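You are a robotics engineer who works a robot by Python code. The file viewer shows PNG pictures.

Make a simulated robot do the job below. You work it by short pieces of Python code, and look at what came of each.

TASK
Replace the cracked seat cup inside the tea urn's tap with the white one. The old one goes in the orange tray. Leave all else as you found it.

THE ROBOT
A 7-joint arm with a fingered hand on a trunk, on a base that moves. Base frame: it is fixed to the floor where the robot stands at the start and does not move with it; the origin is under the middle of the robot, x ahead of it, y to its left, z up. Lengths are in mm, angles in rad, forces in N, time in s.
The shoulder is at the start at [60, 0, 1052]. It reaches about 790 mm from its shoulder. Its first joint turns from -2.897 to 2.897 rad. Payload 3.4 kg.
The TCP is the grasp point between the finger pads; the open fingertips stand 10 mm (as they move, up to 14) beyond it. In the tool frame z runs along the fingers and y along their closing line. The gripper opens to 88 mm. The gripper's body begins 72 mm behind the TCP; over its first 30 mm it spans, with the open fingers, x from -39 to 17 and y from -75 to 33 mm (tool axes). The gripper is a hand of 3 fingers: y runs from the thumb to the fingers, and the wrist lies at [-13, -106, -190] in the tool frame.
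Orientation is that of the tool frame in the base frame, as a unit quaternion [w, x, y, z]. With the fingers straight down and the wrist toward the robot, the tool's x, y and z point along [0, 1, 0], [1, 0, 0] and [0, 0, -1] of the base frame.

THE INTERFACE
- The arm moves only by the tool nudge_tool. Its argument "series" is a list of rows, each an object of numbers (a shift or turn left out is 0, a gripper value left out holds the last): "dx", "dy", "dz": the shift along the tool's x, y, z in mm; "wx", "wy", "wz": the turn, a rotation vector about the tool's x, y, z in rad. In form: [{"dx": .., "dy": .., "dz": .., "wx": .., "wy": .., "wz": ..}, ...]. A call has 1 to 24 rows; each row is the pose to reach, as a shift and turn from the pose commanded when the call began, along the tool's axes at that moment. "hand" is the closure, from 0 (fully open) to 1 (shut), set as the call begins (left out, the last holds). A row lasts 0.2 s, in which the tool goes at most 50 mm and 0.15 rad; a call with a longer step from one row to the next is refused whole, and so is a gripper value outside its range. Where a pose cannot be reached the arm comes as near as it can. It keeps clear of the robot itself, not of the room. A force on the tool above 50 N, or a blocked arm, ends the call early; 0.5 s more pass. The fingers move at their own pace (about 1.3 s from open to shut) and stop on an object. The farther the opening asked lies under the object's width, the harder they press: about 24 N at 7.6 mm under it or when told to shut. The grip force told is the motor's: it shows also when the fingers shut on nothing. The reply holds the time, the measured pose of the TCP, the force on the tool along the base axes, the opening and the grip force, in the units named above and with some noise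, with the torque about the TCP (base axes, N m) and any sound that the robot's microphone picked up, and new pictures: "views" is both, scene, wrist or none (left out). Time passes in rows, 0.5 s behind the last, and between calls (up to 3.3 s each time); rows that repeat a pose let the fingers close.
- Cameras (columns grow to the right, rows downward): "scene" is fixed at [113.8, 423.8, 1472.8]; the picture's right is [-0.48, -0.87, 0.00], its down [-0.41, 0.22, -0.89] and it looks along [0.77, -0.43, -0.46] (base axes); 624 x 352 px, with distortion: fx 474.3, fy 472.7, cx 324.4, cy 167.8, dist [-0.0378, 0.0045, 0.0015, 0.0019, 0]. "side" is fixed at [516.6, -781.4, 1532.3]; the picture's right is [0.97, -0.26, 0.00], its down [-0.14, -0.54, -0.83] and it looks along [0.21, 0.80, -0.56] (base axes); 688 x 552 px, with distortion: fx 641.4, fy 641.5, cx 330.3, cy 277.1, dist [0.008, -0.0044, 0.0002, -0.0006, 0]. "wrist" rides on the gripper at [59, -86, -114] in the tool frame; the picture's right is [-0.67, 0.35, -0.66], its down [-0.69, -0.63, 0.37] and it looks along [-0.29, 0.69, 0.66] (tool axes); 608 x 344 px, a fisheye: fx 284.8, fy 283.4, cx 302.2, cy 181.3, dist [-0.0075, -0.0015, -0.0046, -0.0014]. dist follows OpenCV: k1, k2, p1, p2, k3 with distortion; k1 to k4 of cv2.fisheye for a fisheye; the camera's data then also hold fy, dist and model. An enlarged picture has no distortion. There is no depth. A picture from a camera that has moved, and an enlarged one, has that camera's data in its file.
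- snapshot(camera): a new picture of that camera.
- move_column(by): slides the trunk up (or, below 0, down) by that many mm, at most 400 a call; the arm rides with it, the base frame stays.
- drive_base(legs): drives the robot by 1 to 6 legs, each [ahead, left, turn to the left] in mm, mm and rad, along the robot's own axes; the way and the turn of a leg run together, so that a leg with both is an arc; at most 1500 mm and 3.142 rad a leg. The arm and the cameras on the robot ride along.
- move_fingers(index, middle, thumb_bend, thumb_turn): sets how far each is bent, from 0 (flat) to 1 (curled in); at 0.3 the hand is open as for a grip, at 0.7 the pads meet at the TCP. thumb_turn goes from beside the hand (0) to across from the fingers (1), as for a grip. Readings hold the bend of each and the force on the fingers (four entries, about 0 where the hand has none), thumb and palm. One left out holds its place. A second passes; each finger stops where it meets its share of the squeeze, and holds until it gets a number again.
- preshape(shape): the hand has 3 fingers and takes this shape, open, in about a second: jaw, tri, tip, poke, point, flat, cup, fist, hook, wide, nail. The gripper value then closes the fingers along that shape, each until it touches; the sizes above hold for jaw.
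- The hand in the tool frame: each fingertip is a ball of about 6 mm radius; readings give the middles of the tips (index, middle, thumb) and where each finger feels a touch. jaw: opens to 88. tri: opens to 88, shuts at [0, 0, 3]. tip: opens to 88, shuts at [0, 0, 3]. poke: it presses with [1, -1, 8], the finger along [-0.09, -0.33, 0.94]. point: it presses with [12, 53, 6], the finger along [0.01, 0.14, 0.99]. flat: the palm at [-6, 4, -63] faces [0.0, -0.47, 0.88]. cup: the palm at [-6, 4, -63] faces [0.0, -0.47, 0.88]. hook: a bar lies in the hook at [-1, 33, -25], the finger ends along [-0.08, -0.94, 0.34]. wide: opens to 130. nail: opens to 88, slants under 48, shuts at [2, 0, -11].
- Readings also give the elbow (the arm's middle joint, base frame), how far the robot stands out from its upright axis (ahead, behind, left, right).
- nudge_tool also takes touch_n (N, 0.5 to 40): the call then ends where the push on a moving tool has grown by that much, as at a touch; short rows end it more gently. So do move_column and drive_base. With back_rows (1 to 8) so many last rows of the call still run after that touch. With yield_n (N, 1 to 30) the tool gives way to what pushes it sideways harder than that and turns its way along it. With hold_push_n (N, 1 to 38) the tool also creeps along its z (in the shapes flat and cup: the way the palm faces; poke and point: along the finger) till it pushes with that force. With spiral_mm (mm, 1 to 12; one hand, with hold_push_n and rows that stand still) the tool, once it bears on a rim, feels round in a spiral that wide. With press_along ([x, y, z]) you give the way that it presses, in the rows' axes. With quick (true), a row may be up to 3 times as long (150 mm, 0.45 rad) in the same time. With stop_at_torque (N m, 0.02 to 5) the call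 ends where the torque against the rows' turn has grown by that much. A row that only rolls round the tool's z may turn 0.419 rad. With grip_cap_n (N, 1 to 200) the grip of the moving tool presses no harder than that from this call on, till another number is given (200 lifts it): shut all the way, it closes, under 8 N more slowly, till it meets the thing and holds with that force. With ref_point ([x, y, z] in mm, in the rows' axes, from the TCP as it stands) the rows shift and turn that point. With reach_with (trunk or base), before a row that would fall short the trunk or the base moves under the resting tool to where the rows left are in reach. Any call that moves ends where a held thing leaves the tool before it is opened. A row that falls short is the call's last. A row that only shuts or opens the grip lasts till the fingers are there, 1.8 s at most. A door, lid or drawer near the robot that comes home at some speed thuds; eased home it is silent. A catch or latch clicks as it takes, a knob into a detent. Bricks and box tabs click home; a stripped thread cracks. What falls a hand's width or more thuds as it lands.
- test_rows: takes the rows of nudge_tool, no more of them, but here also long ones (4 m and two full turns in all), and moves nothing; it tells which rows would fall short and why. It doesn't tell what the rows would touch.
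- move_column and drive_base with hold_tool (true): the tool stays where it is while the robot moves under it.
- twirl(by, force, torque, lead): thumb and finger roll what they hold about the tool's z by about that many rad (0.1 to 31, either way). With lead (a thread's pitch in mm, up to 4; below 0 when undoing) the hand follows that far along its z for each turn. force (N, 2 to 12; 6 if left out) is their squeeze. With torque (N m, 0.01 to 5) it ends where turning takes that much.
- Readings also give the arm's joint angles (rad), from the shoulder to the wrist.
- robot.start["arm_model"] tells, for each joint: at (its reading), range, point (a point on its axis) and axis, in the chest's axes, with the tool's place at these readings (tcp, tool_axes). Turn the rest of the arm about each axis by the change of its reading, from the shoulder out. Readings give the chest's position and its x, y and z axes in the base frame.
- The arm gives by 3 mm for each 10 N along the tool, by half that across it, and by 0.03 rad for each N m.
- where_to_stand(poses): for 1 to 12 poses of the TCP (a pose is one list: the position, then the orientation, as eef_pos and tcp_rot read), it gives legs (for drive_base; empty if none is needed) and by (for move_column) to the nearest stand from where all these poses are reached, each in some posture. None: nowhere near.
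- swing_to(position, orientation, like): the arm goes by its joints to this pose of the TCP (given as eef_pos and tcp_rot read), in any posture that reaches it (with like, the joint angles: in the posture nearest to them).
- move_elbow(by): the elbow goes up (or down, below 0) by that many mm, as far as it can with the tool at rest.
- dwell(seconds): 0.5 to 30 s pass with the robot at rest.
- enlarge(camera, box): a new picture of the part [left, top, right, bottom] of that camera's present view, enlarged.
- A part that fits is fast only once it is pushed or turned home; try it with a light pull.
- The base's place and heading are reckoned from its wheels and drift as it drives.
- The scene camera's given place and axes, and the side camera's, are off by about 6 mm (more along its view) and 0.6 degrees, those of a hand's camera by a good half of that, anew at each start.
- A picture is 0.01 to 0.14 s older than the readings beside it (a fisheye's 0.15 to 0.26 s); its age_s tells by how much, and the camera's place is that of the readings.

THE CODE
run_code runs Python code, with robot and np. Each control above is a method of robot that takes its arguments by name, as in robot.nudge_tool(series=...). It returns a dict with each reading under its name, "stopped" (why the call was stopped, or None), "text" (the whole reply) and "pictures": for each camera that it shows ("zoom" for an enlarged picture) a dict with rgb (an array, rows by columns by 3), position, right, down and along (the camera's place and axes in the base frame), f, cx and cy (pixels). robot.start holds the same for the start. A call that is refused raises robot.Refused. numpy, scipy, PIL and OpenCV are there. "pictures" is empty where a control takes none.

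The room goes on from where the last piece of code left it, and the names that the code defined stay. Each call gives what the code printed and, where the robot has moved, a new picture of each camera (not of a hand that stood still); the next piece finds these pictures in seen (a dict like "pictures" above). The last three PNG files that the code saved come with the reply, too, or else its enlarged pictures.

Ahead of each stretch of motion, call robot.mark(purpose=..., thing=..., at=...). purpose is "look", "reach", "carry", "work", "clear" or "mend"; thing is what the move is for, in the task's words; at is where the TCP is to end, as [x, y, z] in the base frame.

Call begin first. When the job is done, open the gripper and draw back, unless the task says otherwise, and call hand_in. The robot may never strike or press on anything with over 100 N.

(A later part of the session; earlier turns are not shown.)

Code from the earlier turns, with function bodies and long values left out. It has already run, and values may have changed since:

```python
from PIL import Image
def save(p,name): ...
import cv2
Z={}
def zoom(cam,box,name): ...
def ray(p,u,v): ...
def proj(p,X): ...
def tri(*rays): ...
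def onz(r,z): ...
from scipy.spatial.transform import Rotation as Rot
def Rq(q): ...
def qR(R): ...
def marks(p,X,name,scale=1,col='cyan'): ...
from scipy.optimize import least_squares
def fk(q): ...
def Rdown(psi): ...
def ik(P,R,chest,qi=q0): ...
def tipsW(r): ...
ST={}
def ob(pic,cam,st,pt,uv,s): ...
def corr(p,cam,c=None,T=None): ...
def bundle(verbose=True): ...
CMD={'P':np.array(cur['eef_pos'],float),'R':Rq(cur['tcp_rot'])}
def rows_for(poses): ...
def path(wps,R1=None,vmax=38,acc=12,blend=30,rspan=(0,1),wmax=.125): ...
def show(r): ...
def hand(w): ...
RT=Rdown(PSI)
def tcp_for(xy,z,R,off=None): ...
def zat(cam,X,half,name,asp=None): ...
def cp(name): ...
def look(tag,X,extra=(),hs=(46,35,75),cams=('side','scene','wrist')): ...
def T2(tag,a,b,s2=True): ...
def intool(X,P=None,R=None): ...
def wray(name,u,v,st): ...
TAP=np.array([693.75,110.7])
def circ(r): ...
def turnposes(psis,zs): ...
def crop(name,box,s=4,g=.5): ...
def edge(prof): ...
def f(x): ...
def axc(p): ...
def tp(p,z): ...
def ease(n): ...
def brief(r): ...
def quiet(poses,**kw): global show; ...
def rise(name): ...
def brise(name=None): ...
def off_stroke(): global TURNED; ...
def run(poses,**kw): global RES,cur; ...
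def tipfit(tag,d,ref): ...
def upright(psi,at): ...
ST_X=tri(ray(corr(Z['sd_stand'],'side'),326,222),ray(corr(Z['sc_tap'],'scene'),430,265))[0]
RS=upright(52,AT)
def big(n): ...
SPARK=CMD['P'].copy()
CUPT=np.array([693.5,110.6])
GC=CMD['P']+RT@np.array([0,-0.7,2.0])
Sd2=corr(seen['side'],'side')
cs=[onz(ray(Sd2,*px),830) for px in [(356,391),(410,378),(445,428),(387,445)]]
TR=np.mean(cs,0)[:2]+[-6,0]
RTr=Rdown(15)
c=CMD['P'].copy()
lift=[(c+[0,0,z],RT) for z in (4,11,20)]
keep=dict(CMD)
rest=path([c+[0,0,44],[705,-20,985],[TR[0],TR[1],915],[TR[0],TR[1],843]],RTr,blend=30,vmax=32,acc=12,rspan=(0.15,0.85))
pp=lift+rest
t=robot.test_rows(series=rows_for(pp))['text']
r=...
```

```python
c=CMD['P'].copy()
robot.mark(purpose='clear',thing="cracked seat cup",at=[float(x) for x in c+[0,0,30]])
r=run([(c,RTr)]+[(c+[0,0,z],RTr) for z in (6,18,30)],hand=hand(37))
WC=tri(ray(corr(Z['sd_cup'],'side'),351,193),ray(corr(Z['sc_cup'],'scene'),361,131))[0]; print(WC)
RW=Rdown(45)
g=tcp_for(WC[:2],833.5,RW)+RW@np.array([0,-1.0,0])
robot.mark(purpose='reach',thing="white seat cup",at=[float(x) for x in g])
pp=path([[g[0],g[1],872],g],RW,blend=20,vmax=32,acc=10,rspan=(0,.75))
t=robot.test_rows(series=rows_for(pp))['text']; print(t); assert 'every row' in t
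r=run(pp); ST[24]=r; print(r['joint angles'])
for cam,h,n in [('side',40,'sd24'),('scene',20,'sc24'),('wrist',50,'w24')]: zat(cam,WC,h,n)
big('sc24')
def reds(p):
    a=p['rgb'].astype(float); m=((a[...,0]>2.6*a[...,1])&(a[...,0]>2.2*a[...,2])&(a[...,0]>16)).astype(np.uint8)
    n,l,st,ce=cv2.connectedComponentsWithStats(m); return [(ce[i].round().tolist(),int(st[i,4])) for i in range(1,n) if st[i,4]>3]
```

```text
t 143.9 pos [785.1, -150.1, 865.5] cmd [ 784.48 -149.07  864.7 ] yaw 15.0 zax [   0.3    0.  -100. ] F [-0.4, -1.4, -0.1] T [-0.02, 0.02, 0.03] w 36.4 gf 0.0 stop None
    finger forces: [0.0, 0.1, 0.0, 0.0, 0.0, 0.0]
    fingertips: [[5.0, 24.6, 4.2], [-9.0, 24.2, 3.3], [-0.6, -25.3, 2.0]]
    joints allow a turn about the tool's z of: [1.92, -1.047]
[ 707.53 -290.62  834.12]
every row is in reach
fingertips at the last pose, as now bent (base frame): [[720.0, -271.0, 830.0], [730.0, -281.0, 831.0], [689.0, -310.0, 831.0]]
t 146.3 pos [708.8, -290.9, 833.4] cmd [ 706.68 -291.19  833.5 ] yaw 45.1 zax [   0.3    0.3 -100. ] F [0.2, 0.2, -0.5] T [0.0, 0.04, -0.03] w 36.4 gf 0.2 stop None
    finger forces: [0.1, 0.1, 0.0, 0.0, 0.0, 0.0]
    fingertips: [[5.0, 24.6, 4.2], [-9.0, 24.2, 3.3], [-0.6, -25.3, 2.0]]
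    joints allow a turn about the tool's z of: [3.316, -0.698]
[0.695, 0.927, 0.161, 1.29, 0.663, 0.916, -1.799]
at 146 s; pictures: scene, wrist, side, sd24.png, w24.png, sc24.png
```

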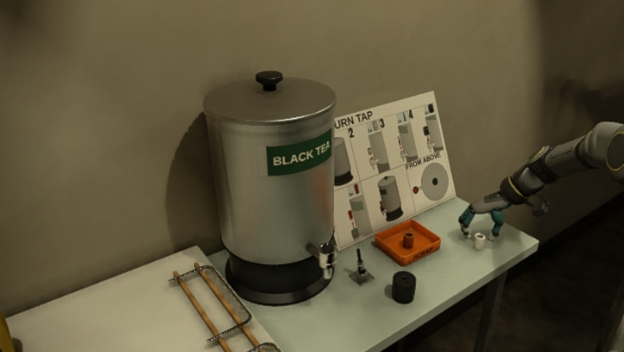

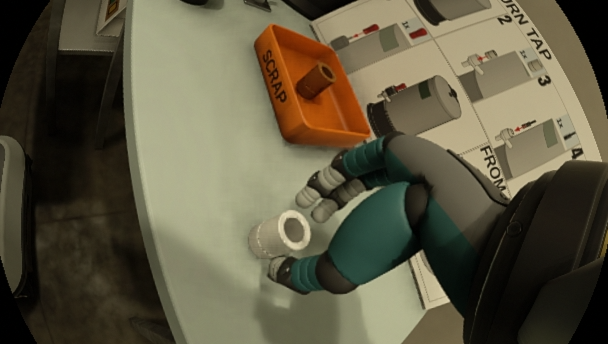

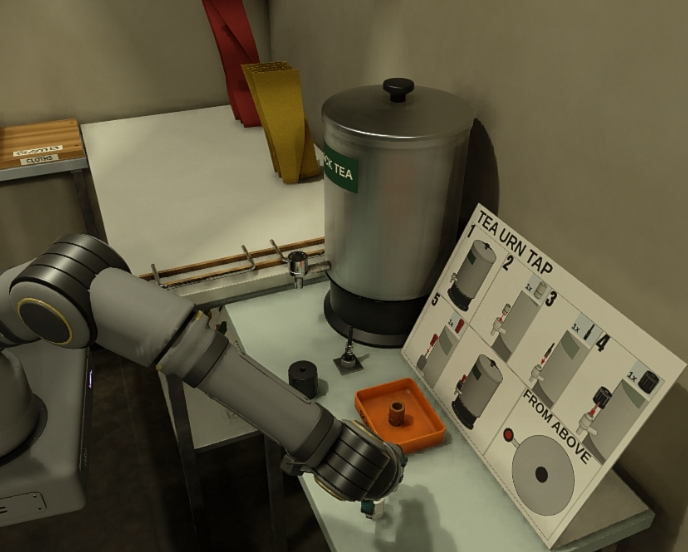

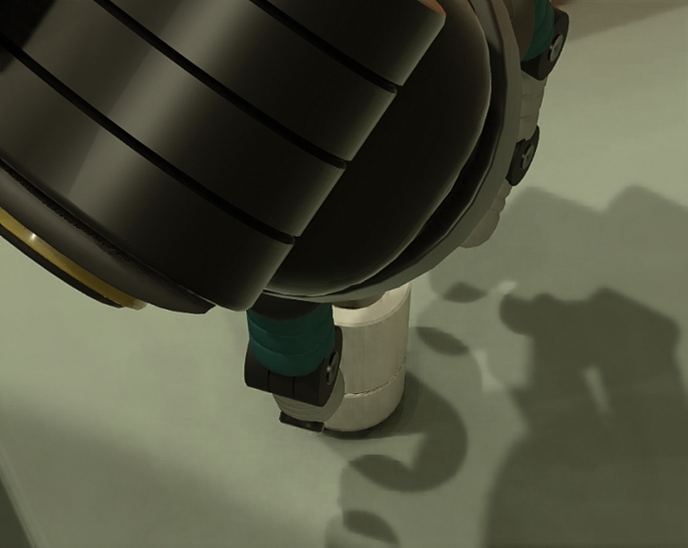

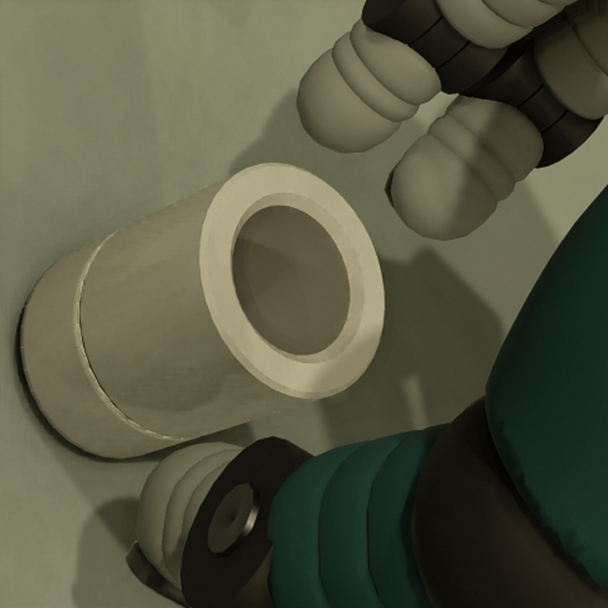

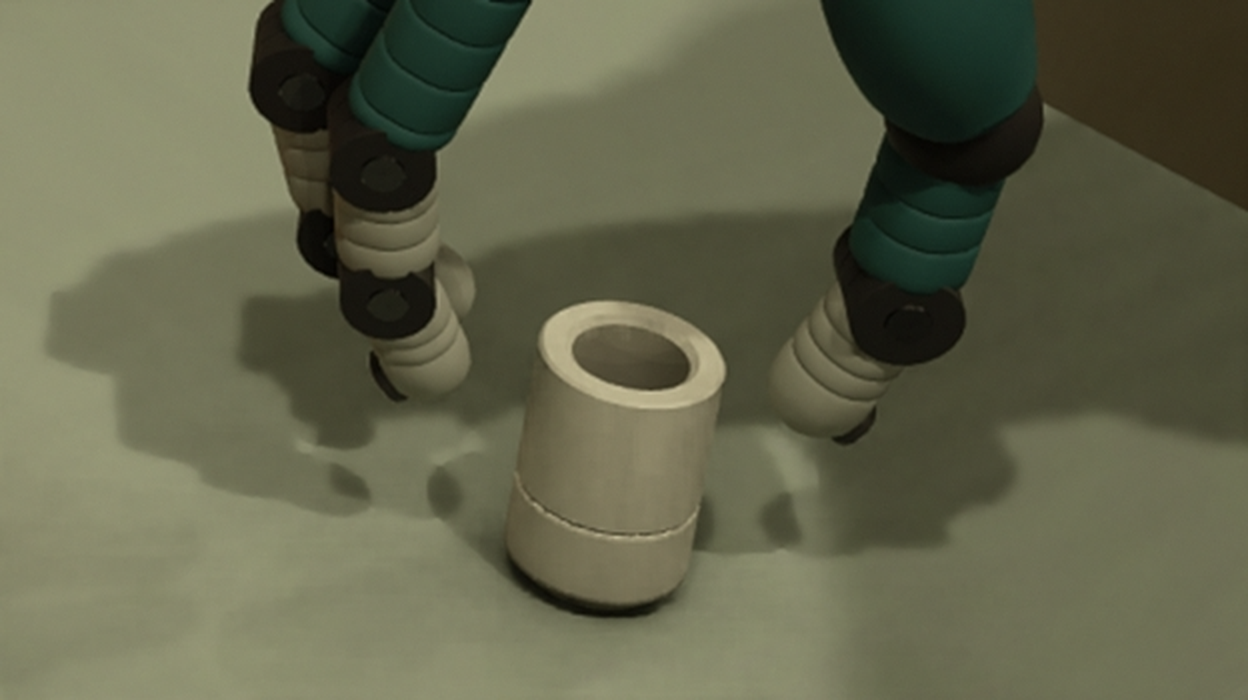

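```python
def half(b): return ((b[0]+.5)/2-.5,(b[1]+.5)/2-.5)
def perp(X,r): o,d=r; return (np.eye(3)-np.outer(d,d))@(np.array(X)-o)
# tips as triangulated at this opening, centred on their own middle
tipsT={'index':np.array([5.6,25.0,2.9]),'middle':np.array([-9.1,24.6,3.0]),'thumb':np.array([0.1,-25.0,2.6])}
for n,uv in [('index',(347,103)),('middle',(443,187))]:
    print(n,perp(tipsT[n],wray('w24',*uv,ST[24])))
Rt=Rq(ST[24]['tcp_rot']); Pm=np.array(ST[24]['eef_pos'])
dl=np.mean([-perp(Pm+Rt@tipsT[n],ray(cp('sc24'),*half(uv))) for n,uv in [('index',(426,352)),('thumb',(822,386))]],0); print('shift',dl)
o,d=ray(cp('sc24'),*half((632,353))); rs=(Rt.T@(o-Pm-dl),Rt.T@d)
ow,dw=wray('w24',292,279,ST[24]); cw=np.mean([perp(tipsT[n],wray('w24',*uv,ST[24])) for n,uv in [('index',(347,103)),('middle',(443,187))]],0)
print(tri(rs,(ow,dw)),tri(rs,(ow+cw,dw)))
# same method where the answer is known (stem top, state 16)
o16=wray('w16',397,264,ST[16]); print('check16',perp(np.array([-1.8-.3,-.45-1.3,-20.1+3.3]),o16),[perp(np.array(t),wray('w16',*uv,ST[16])) for t,uv in [([5.5,19.6,2.9],(333,165)),([-9.3,18.7,2.7],(390,215))]])
print(reds(seen['wrist']))
a=seen['wrist']['rgb'].astype(float); Image.fromarray((255*(a/255)**.5).astype(np.uint8)).resize((1216,688),Image.LANCZOS).save('z1.png')
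```

```text
index [ 0.68  0.5  -0.14]
middle [ 0.75 -0.31  0.76]
shift [ 0.92 -0.62  1.55]
(array([ 3.42, -0.61, -0.37]), [0.03796865468170489, 0.03796865468168279]) (array([ 4.21, -0.69, -0.64]), [0.2246512419128882, 0.22465124191289526])
check16 [-1.37  0.33 -1.18] [array([-0.36, -0.23,  0.03]), array([-1.74, -1.55,  0.37])]
[([371.0, 28.0], 48), ([301.0, 45.0], 942), ([418.0, 33.0], 73), ([268.0, 53.0], 18), ([264.0, 58.0], 11), ([270.0, 65.0], 28), ([333.0, 65.0], 5), ([327.0, 72.0], 28), ([275.0, 76.0], 26), ([312.0, 70.0], 4), ([270.0, 75.0], 9), ([310.0, 91.0], 416), ([276.0, 84.0], 16), ([307.0, 85.0], 5), ([401.0, 86.0], 23), ([276.0, 91.0], 12), ([338.0, 95.0], 44), ([281.0, 96.0], 34), ([345.0, 98.0], 5), ([345.0, 113.0], 11), ([350.0, 126.0], 4), ([354.0, 130.0], 15), ([518.0, 128.0], 4), ([360.0, 132.0], 4), ([367.0, 132.0], 11)]
at 146 s; pictures: z1.png
```

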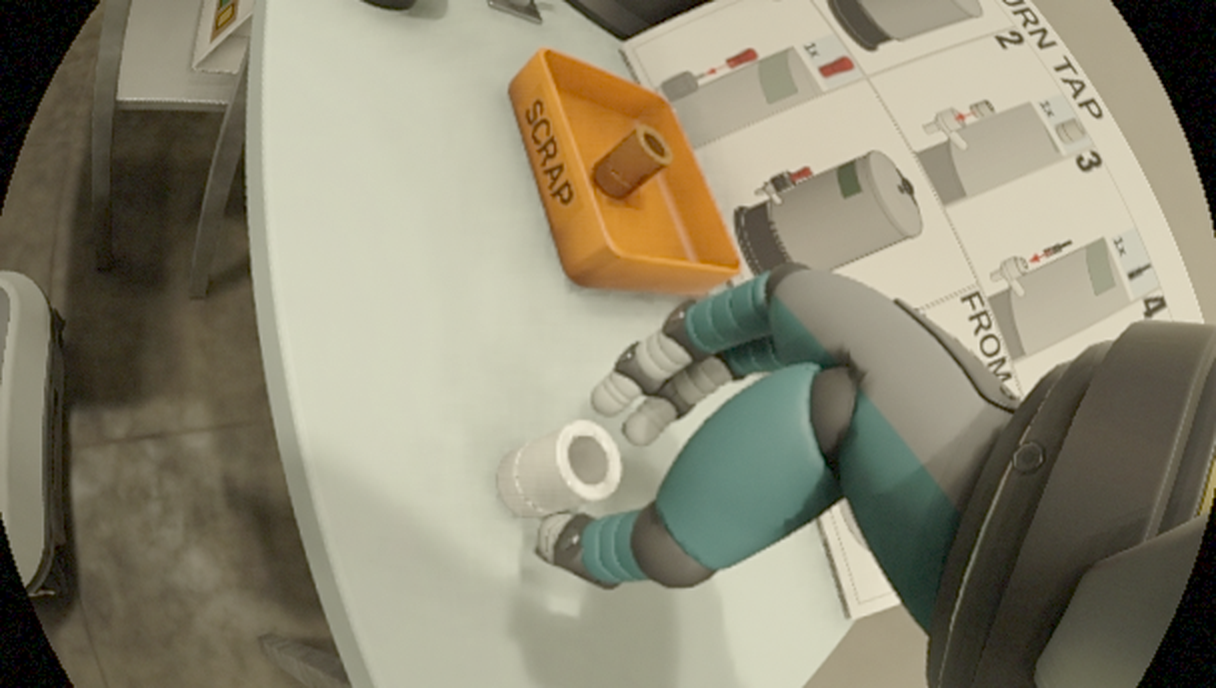

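```python
def camdir(p,u,v):
    q=dict(p); q.update(position=np.zeros(3),right=np.array([1.,0,0]),down=np.array([0,1.,0]),along=np.array([0,0,1.])); return ray(q,u,v)[1]
def tl(X,P,off): return RT.T@(np.array(X)-P)-np.array(off)
P2=np.array([690.62,112.8,1070]); P16=np.array([692.02,111.7,999.])
o2=[-.65,.36,-2.3]; o6=np.array([-.25,2.1,0]); o16=[.25,1.35,-3.4]
WD=[('w2',(308,308),tl([693.8,110.6,1046.5],P2,o2),.8),('w2',(153,370),tl([693.75,110.7,994.1],P2,o2),.6),('w2',(417,118),np.array([4.79,29.46,.74])-o2,.5),
 ('w6',(278,302),np.array([-.86,.19,13.83])-o6,.4),('w6',(375,270),np.array([-.57,-.32,-11.16])-o6,.4),('w6',(386,94),np.array([5.36,39.38,3.44])-o6,.5),('w6',(440,143),np.array([-9.29,39.74,2.5])-o6,.6),
 ('w16',(397,264),tl([693.33,110.49,1019.13],P16,o16),.4),('w16',(193,338),tl([693.5,110.6,970],P16,o16),.6),('w16',(333,165),np.array([5.79,20.95,-.42])-o16,.5),('w16',(390,215),np.array([-9.08,19.94,-.73])-o16,.6),
 ('w24',(347,103),tipsT['index'],.6),('w24',(443,187),tipsT['middle'],.6)]
B0=np.mean([Rq(ST[k]['tcp_rot']).T@np.stack([Z[n][a] for a in('right','down','along')],1) for k,n in[(2,'w2'),(6,'w6'),(16,'w16'),(24,'w24')]],0); U,_,Vt=np.linalg.svd(B0); B0=U@Vt
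def f(x):
    B=B0@Rot.from_rotvec(x[3:]).as_matrix(); o=np.array([59,-86,-114.])+x[:3]
    return np.r_[np.concatenate([perp(X,(o,B@camdir(Z[n],*uv)))/s for n,uv,X,s in WD]),x[:3]/4,x[3:]/.006]
s=least_squares(f,np.zeros(6),x_scale=[1,1,1,.01,.01,.01]); WO=np.array([59,-86,-114.])+s.x[:3]; WB=B0@Rot.from_rotvec(s.x[3:]).as_matrix()
print(WO,np.degrees(s.x[3:])); print(np.array([perp(X,(WO,WB@camdir(Z[n],*uv))) for n,uv,X,_ in WD]))
def wr(n,u,v): return WO,WB@camdir(Z[n] if isinstance(n,str) else n,u,v)
print(tri(rs,wr('w24',292,279)))
# depth from the size of the rim (22.6 mm)
rim=[(275,162),(350,201),(384,300),(365,372),(310,400),(240,362),(201,275),(220,190)]
def fr(x): return [np.linalg.norm(onz(wr('w24',*p),x[2]+.4)[:2]-x[:2])-x[3] for p in rim]
for zt in (-3,-2,-1,0):
    s=least_squares(lambda y: fr([y[0],y[1],zt,y[2]]),[0,0,11]); print(zt,s.x,np.abs(s.fun).max())
```

```text
[  61.42  -86.76 -115.98] [-0.14 -0.96  0.02]
[[ 0.46 -1.77  1.32]
 [ 1.11 -0.26  0.49]
 [ 0.34 -0.37  0.52]
 [-0.26 -0.11 -0.05]
 [-0.43  0.7  -0.81]
 [ 0.74 -0.09  0.44]
 [-0.28 -0.23  0.07]
 [-0.31  0.44 -0.57]
 [-0.61  1.46 -1.08]
 [ 0.66  0.07  0.25]
 [-1.03 -1.29  0.55]
 [ 0.27  0.22 -0.08]
 [ 0.09 -0.7   0.71]]
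(array([ 4.07, -0.4 , -1.06]), [0.2897500500561334, 0.2897500500561236])
-3 [ 4.25 -0.73 11.14] 0.263901314687649
-2 [ 3.74  0.02 11.23] 0.26622885632229476
-1 [ 3.24  0.78 11.33] 0.26855640289257643
0 [ 2.73  1.54 11.43] 0.270883950595719
at 146 s; pictures: none, as the robot has not moved
```

```python
g=CMD['P']+RW@np.array([4.0,-0.3,1.0])
r=run([(g,RW)]*2)
r=run([(g,RW)]*4,hand=hand(11),grip_cap_n=8); print(circ(r))
robot.mark(purpose='carry',thing="white seat cup",at=[692.6,109.5,968.])
r=run([(g+[0,0,z],RW) for z in (4,14,28)]); print(circ(r)); ST[25]=r
for cam,h,n in [('scene',20,'sc25'),('wrist',50,'w25')]: zat(cam,WC+[0,0,20],h,n)
big('sc25')
```

```text
t 146.8 pos [703.9, -289.5, 832.5] cmd [ 703.64 -288.57  832.5 ] yaw 45.0 zax [   0.3    0.3 -100. ] F [0.0, 0.1, 0.5] T [0.03, 0.0, 0.02] w 36.4 gf 0.1 stop None
    finger forces: [0.0, 0.0, 0.1, 0.0, 0.0, 0.0]
    fingertips: [[5.0, 24.6, 4.2], [-9.0, 24.2, 3.3], [-0.6, -25.3, 2.0]]
    joints allow a turn about the tool's z of: [3.316, -0.698]
t 148.2 pos [703.7, -289.5, 832.2] cmd [ 703.64 -288.57  832.5 ] yaw 45.0 zax [   0.3    0.3 -100. ] F [0.0, 0.4, -0.5] T [0.02, 0.02, 0.02] w 18.9 gf 8.1 stop None
    mean force: [0.04, 0.04, -0.14]
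    finger forces: [4.5, 1.8, 0.0, 0.0, 6.2, 0.0]
    fingertips: [[4.7, 14.1, 2.3], [-9.8, 15.5, 2.5], [-0.2, -15.1, 2.1]]
    touch: [[3.6, 9.9, 3.4], [-6.9, 10.8, 2.6], [0.2, -9.6, 2.1]]
    joints allow a turn about the tool's z of: [3.316, -0.698]
(array([-3.93,  0.54]), np.float64(16.074646952072356))
t 149.4 pos [704.3, -289.5, 861.0] cmd [ 703.64 -288.57  860.5 ] yaw 45.1 zax [   0.3    0.3 -100. ] F [0.0, -0.1, -1.2] T [0.0, -0.03, 0.01] w 18.9 gf 8.5 stop None
    finger forces: [4.6, 1.9, 0.1, 0.0, 6.0, 0.0]
    fingertips: [[4.7, 14.1, 2.3], [-9.8, 15.5, 2.5], [-0.2, -15.1, 2.1]]
    touch: [[3.0, 9.3, 3.1], [-6.9, 10.7, 3.3], [0.0, -11.3, 2.3]]
    joints allow a turn about the tool's z of: [3.316, -0.698]
(array([-3.93,  0.54]), np.float64(16.074646952072356))
at 149 s; pictures: scene, wrist, side, w25.png, sc25.png
```

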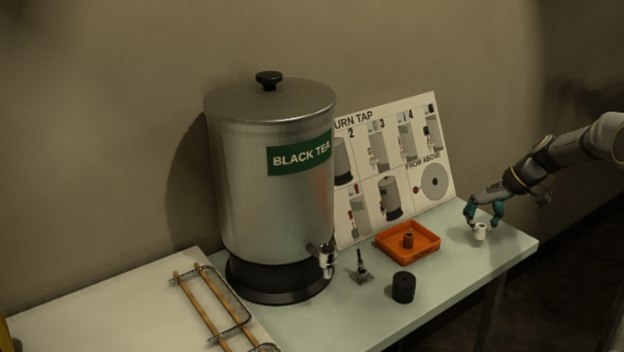

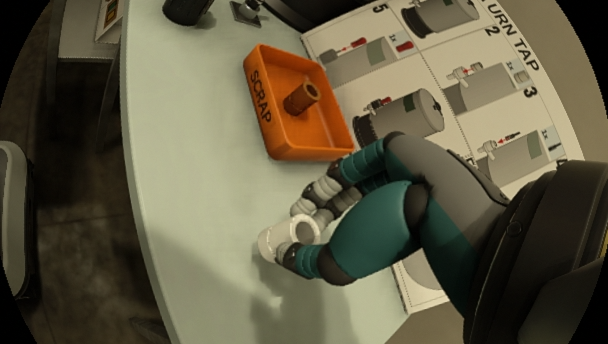

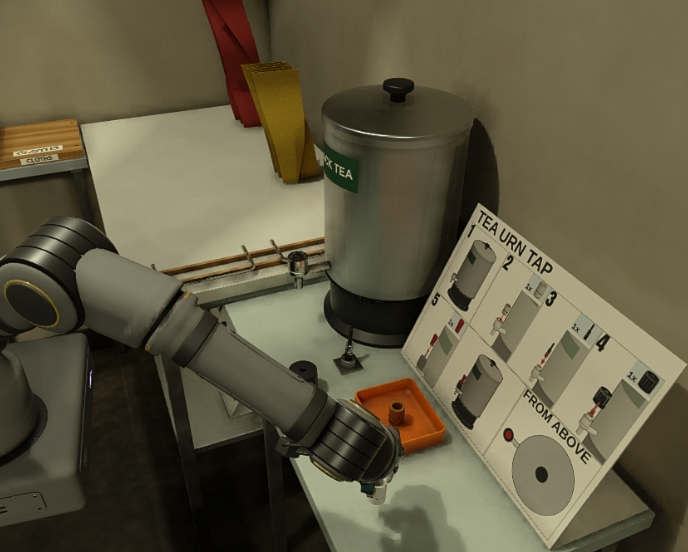

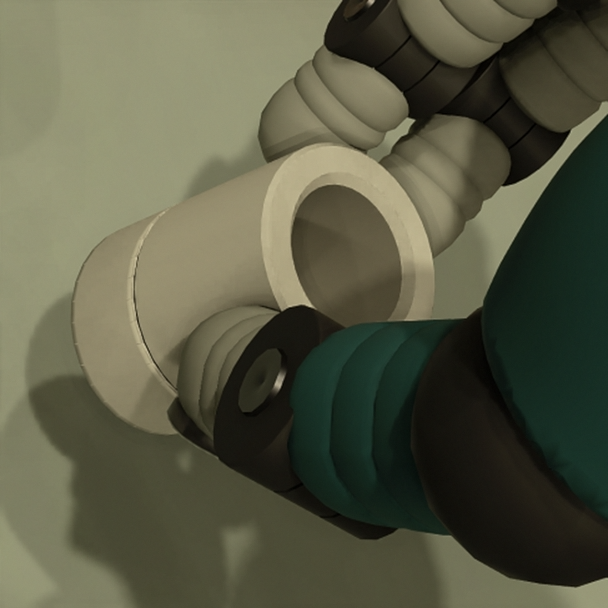

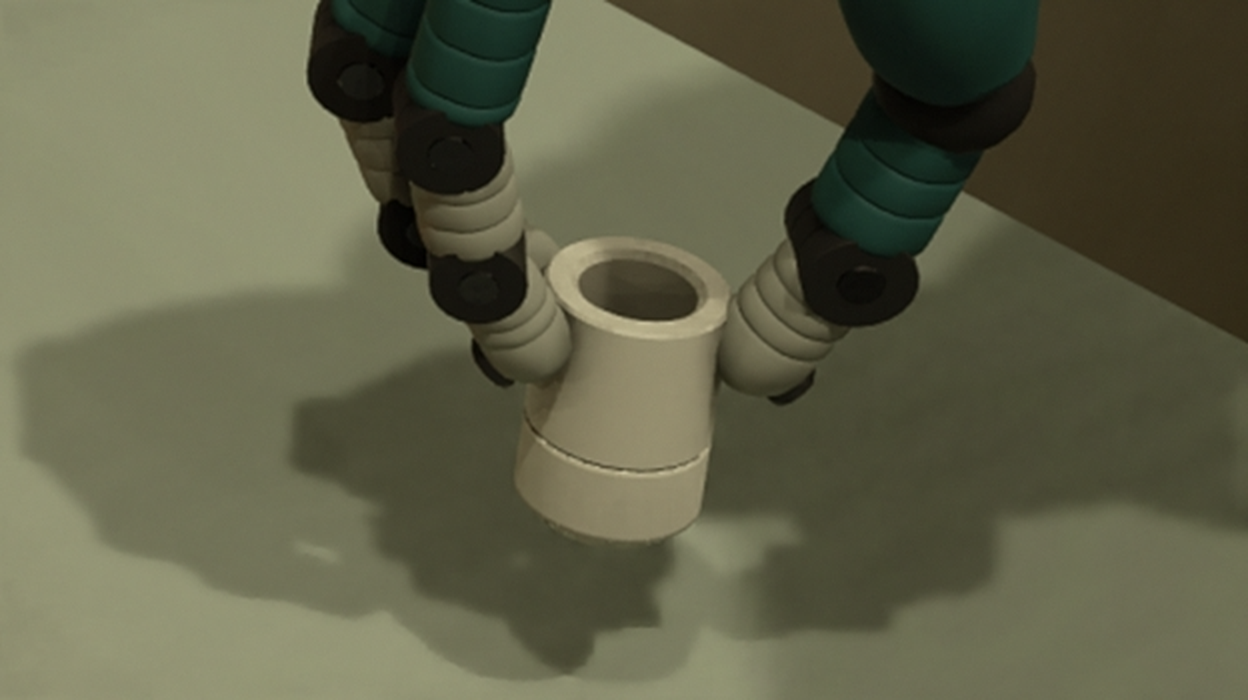

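```python
ct=onz(wr('w25',347,254),-2.7); print('cup top in tool',ct)
g=tcp_for(TAP,999,RT,[-0.3,0.9])
pp=path([[692,-170,945],[690,30,1012],g+[0,0,14],g],RT,blend=45,vmax=34,acc=9,rspan=(0.1,.8))
print(np.array([p for p,_ in pp])[-6:]); t=robot.test_rows(series=rows_for(pp))['text']; assert 'every row' in t
r=run(pp); print(circ(r),r['joint angles']); ST[26]=r
for cam,h,n in [('side',30,'sd26'),('scene',24,'sc26'),('wrist',50,'w26')]: zat(cam,[*TAP,978],h,n)
big('sc26')
```

```text
cup top in tool [-2.09  2.12 -2.7 ]
[[ 690.35   -0.92 1001.37]
 [ 690.53   31.94 1008.99]
 [ 691.36   65.48 1012.37]
 [ 692.36   92.25 1011.98]
 [ 693.01  109.28 1007.71]
 [ 693.04  110.07  999.  ]]
t 153.1 pos [692.1, 111.2, 999.8] cmd [693.04 110.07 999.  ] yaw 60.2 zax [   0.4    0.7 -100. ] F [-0.4, -0.2, 0.1] T [0.02, 0.03, 0.03] w 17.3 gf 5.2 stop None
    finger forces: [3.3, 1.1, 0.0, 0.0, 4.0, 0.1]
    fingertips: [[5.6, 12.7, 4.2], [-9.8, 15.5, 2.5], [0.0, -15.0, 3.1]]
    touch: [[4.5, 10.5, 3.2], [-5.8, 10.4, 3.0], [-0.2, -11.1, 3.6]]
    joints allow a turn about the tool's z of: [2.618, -1.222]
(array([-4.6 ,  0.35]), np.float64(16.020965365340533)) [0.037, 0.438, 0.372, 1.543, 0.435, 0.75, -1.038]
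at 153 s; pictures: scene, wrist, side, sd26.png, w26.png, sc26.png
```

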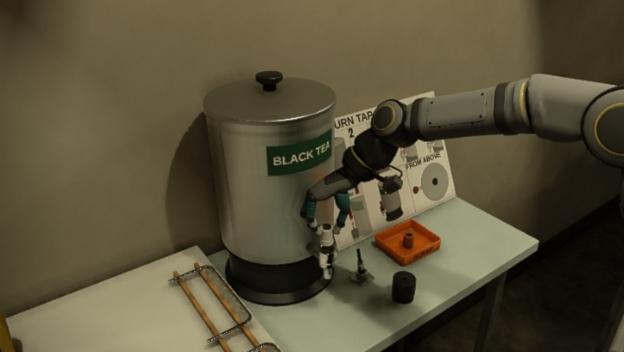

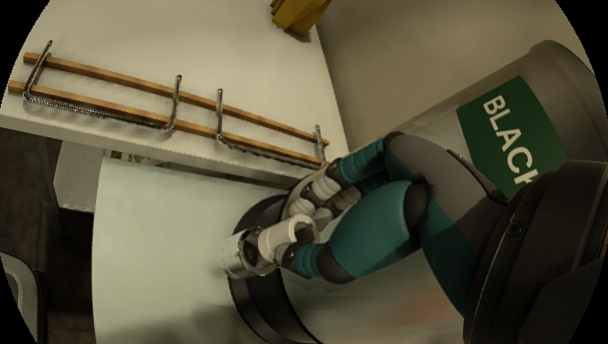

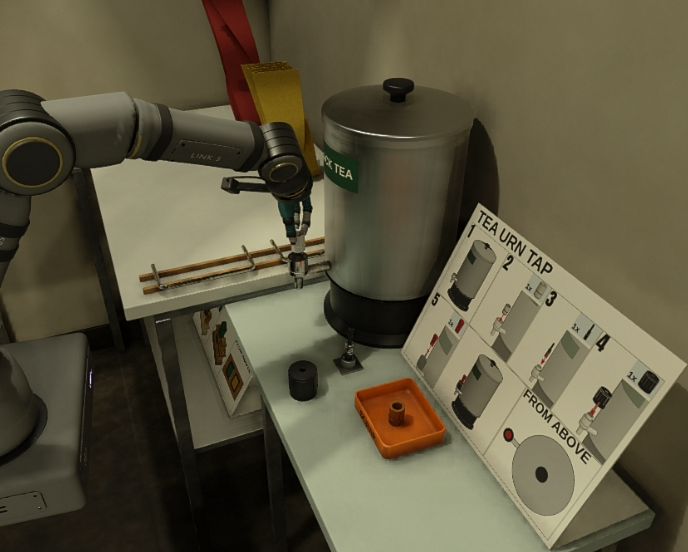

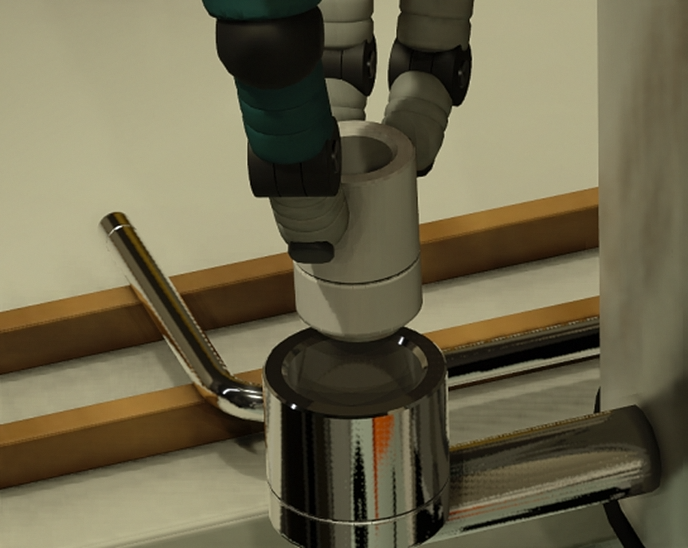

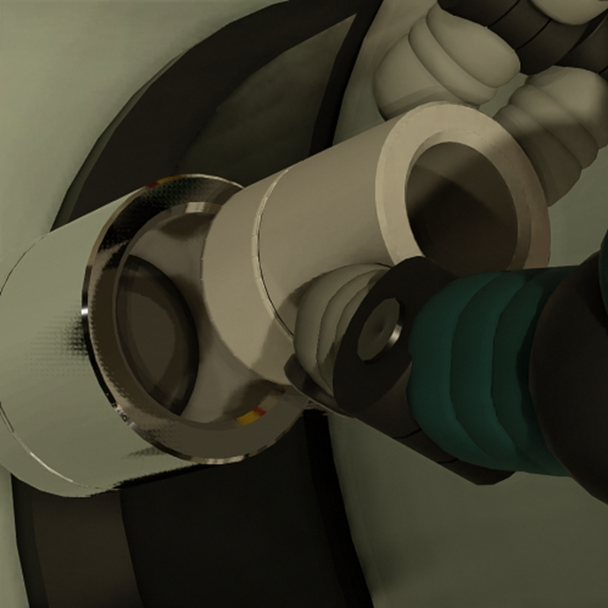

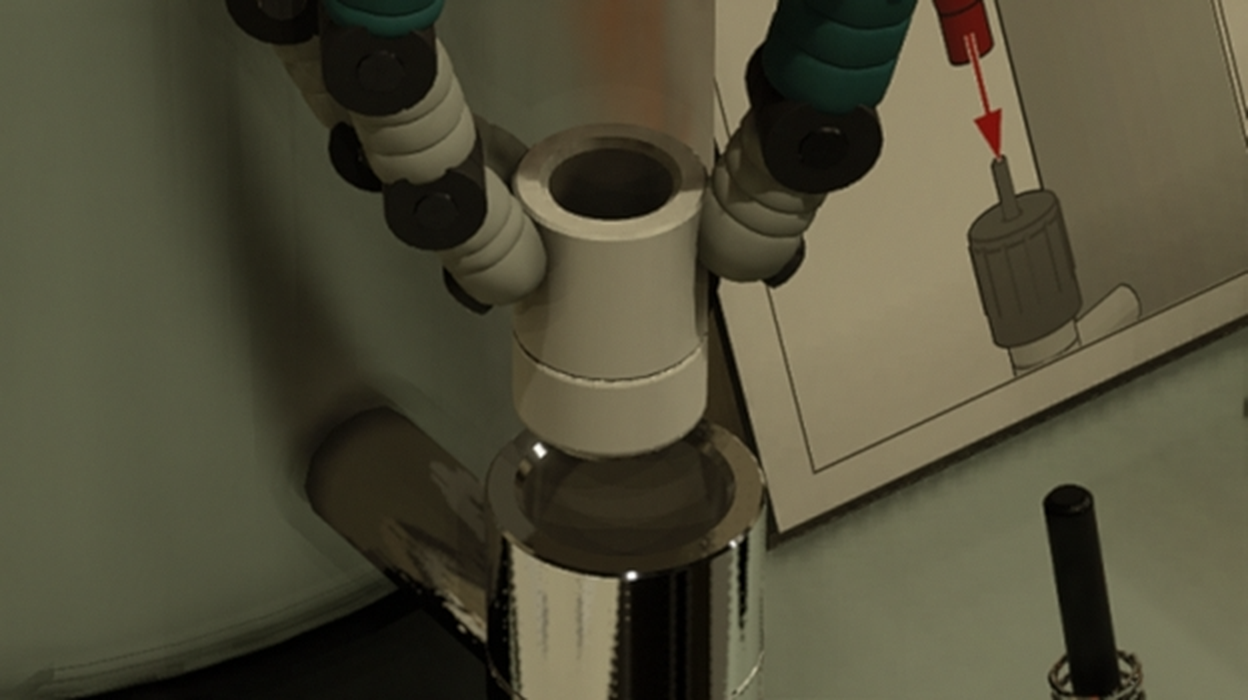

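```python
top,e1=T2(26,(353,151),(611,180)); ring,e2=T2(26,(357.5,253),(610,323)); low,e3=T2(26,(359,299),(610,392)); hole,e4=T2(26,(354.5,367),(626,487))
print(top,ring,low,hole,np.round([e1[0],e2[0],e3[0],e4[0]],2)); ax=(top-low)/np.linalg.norm(top-low); print('lean',np.degrees(ax[:2]),'offset',hole-low)
```

```text
[ 695.21  112.26 1003.2 ] [695.57 112.1  981.96] [695.53 112.21 971.95] [694.01 110.86 958.26] [0.43 0.2  0.3  0.3 ]
lean [-0.58  0.1 ] offset [ -1.52  -1.35 -13.69]
at 153 s; pictures: none, as the robot has not moved
```

```python
b=CMD['P']+[-1.65,-1.4,0]
r=run([(b+[0,0,-z],RT) for z in (2,6,11,16,21,26,30,32.5,34.5,36)],touch_n=3); ST[27]=r
for cam,h,n in [('side',30,'sd27'),('scene',24,'sc27')]: zat(cam,[*TAP,972],h,n)
big('sc27')
```

```text
t 155.7 pos [691.0, 109.3, 968.9] cmd [691.39 108.67 968.9 ] yaw 60.2 zax [   0.4    0.7 -100. ] F [0.1, -0.2, 0.0] T [-0.04, 0.04, 0.0] w 16.9 gf 7.0 stop stopped in row 10: the force on the tool changed by as much as was asked; the commanded pose now lies on the row's line, as far along as the tool got
    finger forces: [4.4, 1.2, 0.1, 0.0, 5.6, 0.0]
    fingertips: [[5.2, 12.4, 2.4], [-10.0, 15.3, 2.8], [0.3, -14.1, 2.0]]
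    touch: [[4.3, 10.0, 2.9], [-6.9, 10.8, 3.1], [0.9, -10.9, 2.2]]
    joints allow a turn about the tool's z of: [2.793, -1.222]
    stopped in row 10: the force on the tool changed by as much as was asked; the commanded pose now lies on the row's line, as far along as the tool got
at 156 s; pictures: scene, wrist, side, sd27.png, sc27.png
```

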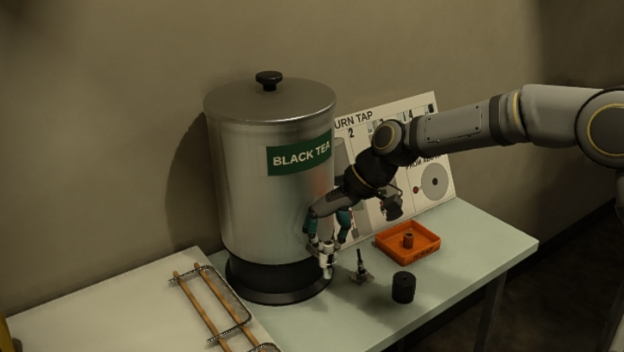

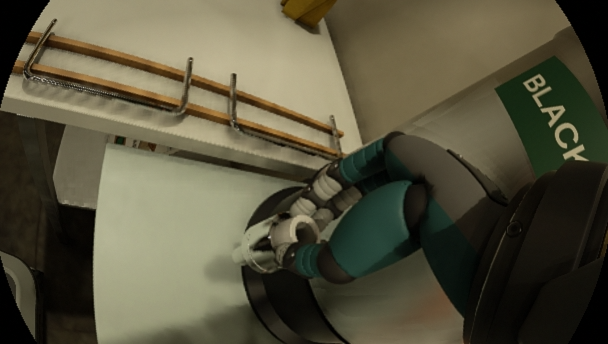

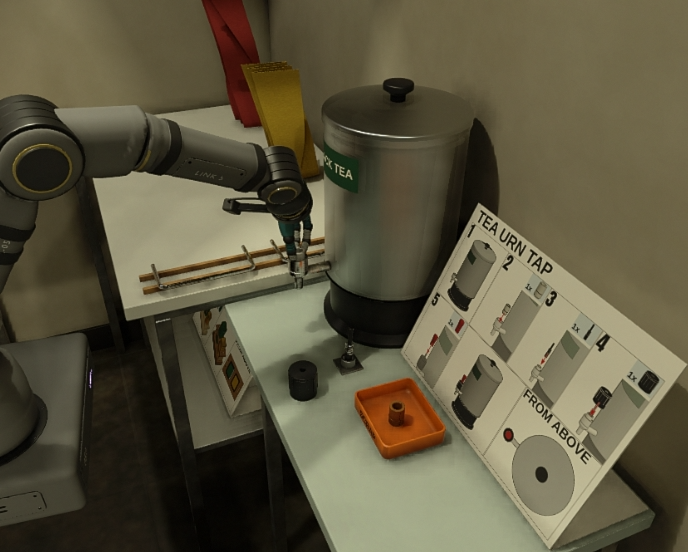

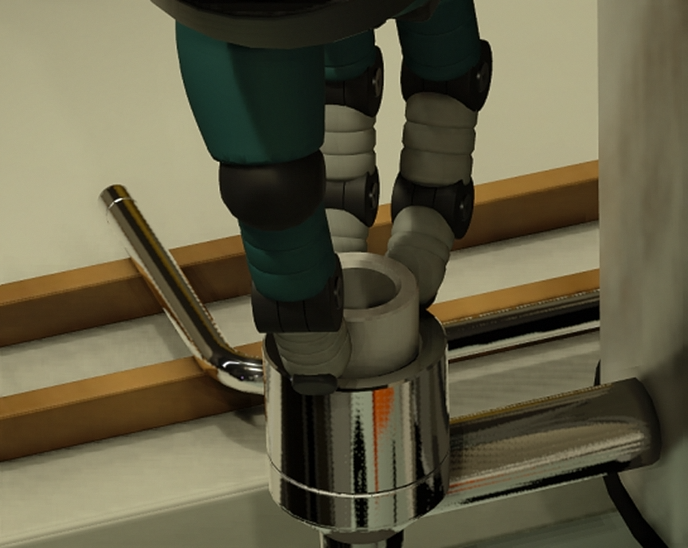

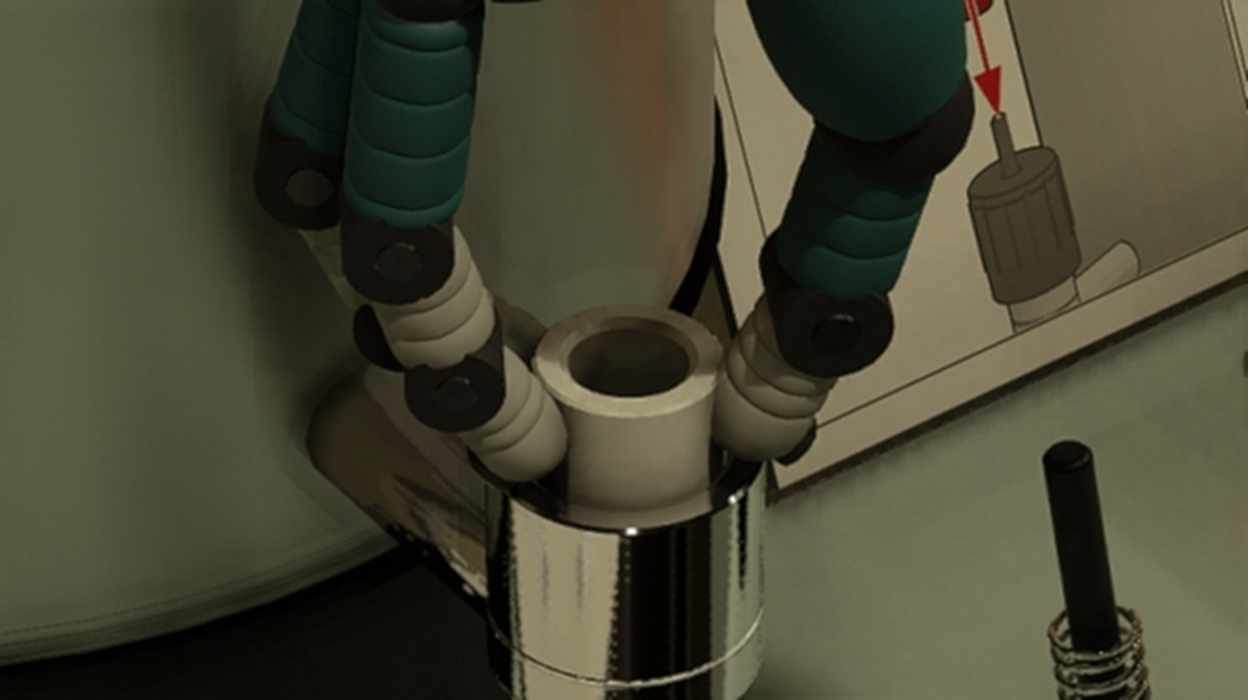

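```python
print(T2(27,(355,286),(629,361)))
for cam,h,n in [('side',30,'sd28'),('scene',22,'sc28')]: zat(cam,ST_X+[0,0,25],h,n)
big('sc28')
```

```text
(array([694.31, 110.26, 970.22]), [0.30125373523562793, 0.30125373523547694])
at 156 s; pictures: sd28.png, sc28.png
```

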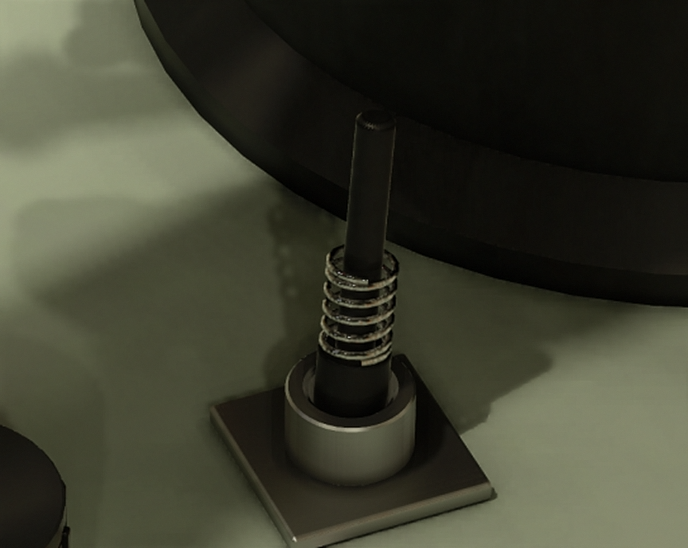

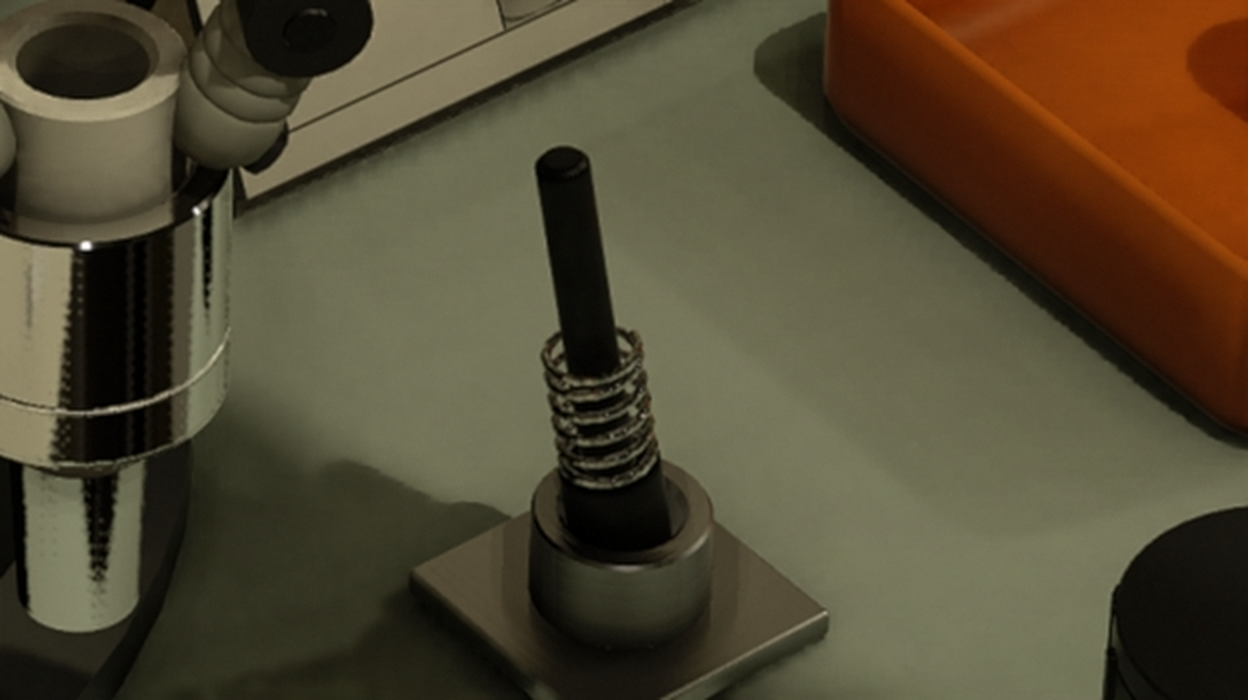

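```python
top,e1=T2(28,(376,120),(563,160)); sh,e2=T2(28,(355,342),(610,458))
ax=(top-sh)/np.linalg.norm(top-sh); print(top,sh,e1,e2,'lean',np.degrees(ax[:2]),'dir',np.degrees(np.arctan2(ax[1],ax[0])))
STEM=(top,ax); print('at 851',top+ax*(851-top[2])/ax[2],'socket',ST_X)
```

```text
[758.51   4.1  873.35] [753.57  -1.44 826.13] [0.07457522449267698, 0.07457522449267066] [0.4706077162335466, 0.47060771623365977] lean [5.93 6.64] dir 48.255764697179806
at 851 [756.17   1.48 851.  ] socket [752.54  -3.25 817.69]
at 156 s; pictures: none, as the robot has not moved
```

```python
c=CMD['P'].copy()
robot.mark(purpose='clear',thing="white seat cup",at=[float(x) for x in c+[0,0,26]])
r=run([(c,RT)]+[(c+[0,0,z],RT) for z in (5,15,26)],hand=hand(36))
g=np.array([SPARK[0]+0.3,SPARK[1]+0.5,854.])
robot.mark(purpose='reach',thing="tap's stem",at=[float(x) for x in g])
pp=path([[700,45,992],[g[0]-3,g[1]-3,915],g],RS,blend=22,vmax=32,acc=10,rspan=(0.1,.8))
r=run(pp); ST[29]=r; print(r['joint angles'])
for cam,h,n in [('side',30,'sd29'),('scene',22,'sc29'),('wrist',50,'w29')]: zat(cam,ST_X+[0,0,35],h,n)
big('sc29')
```

```text
t 158.1 pos [689.8, 108.2, 992.8] cmd [691.39 108.67 994.9 ] yaw 60.2 zax [   0.4    0.7 -100. ] F [0.4, 0.7, 0.3] T [-0.01, 0.01, 0.03] w 34.2 gf 0.0 stop None
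    finger forces: [0.1, 0.1, 0.0, 0.1, 0.0, 0.1]
    fingertips: [[6.3, 23.1, 3.9], [-9.9, 24.0, 2.3], [-1.6, -23.9, 2.8]]
    joints allow a turn about the tool's z of: [2.618, -1.222]
t 160.5 pos [748.1, -3.0, 851.9] cmd [748.94  -2.09 854.  ] yaw 52.1 zax [  3.3  -0.1 -99.9] F [-0.3, -0.9, 0.1] T [0.0, 0.04, -0.01] w 34.2 gf 0.1 stop None
    finger forces: [0.0, 0.1, 0.1, 0.0, 0.1, 0.0]
    fingertips: [[6.3, 23.1, 3.9], [-9.9, 24.0, 2.3], [-1.6, -23.9, 2.8]]
    joints allow a turn about the tool's z of: [2.793, -1.047]
[0.276, 0.787, 0.387, 1.538, 0.548, 0.492, -1.412]
at 160 s; pictures: scene, wrist, side, sd29.png, w29.png, sc29.png
```

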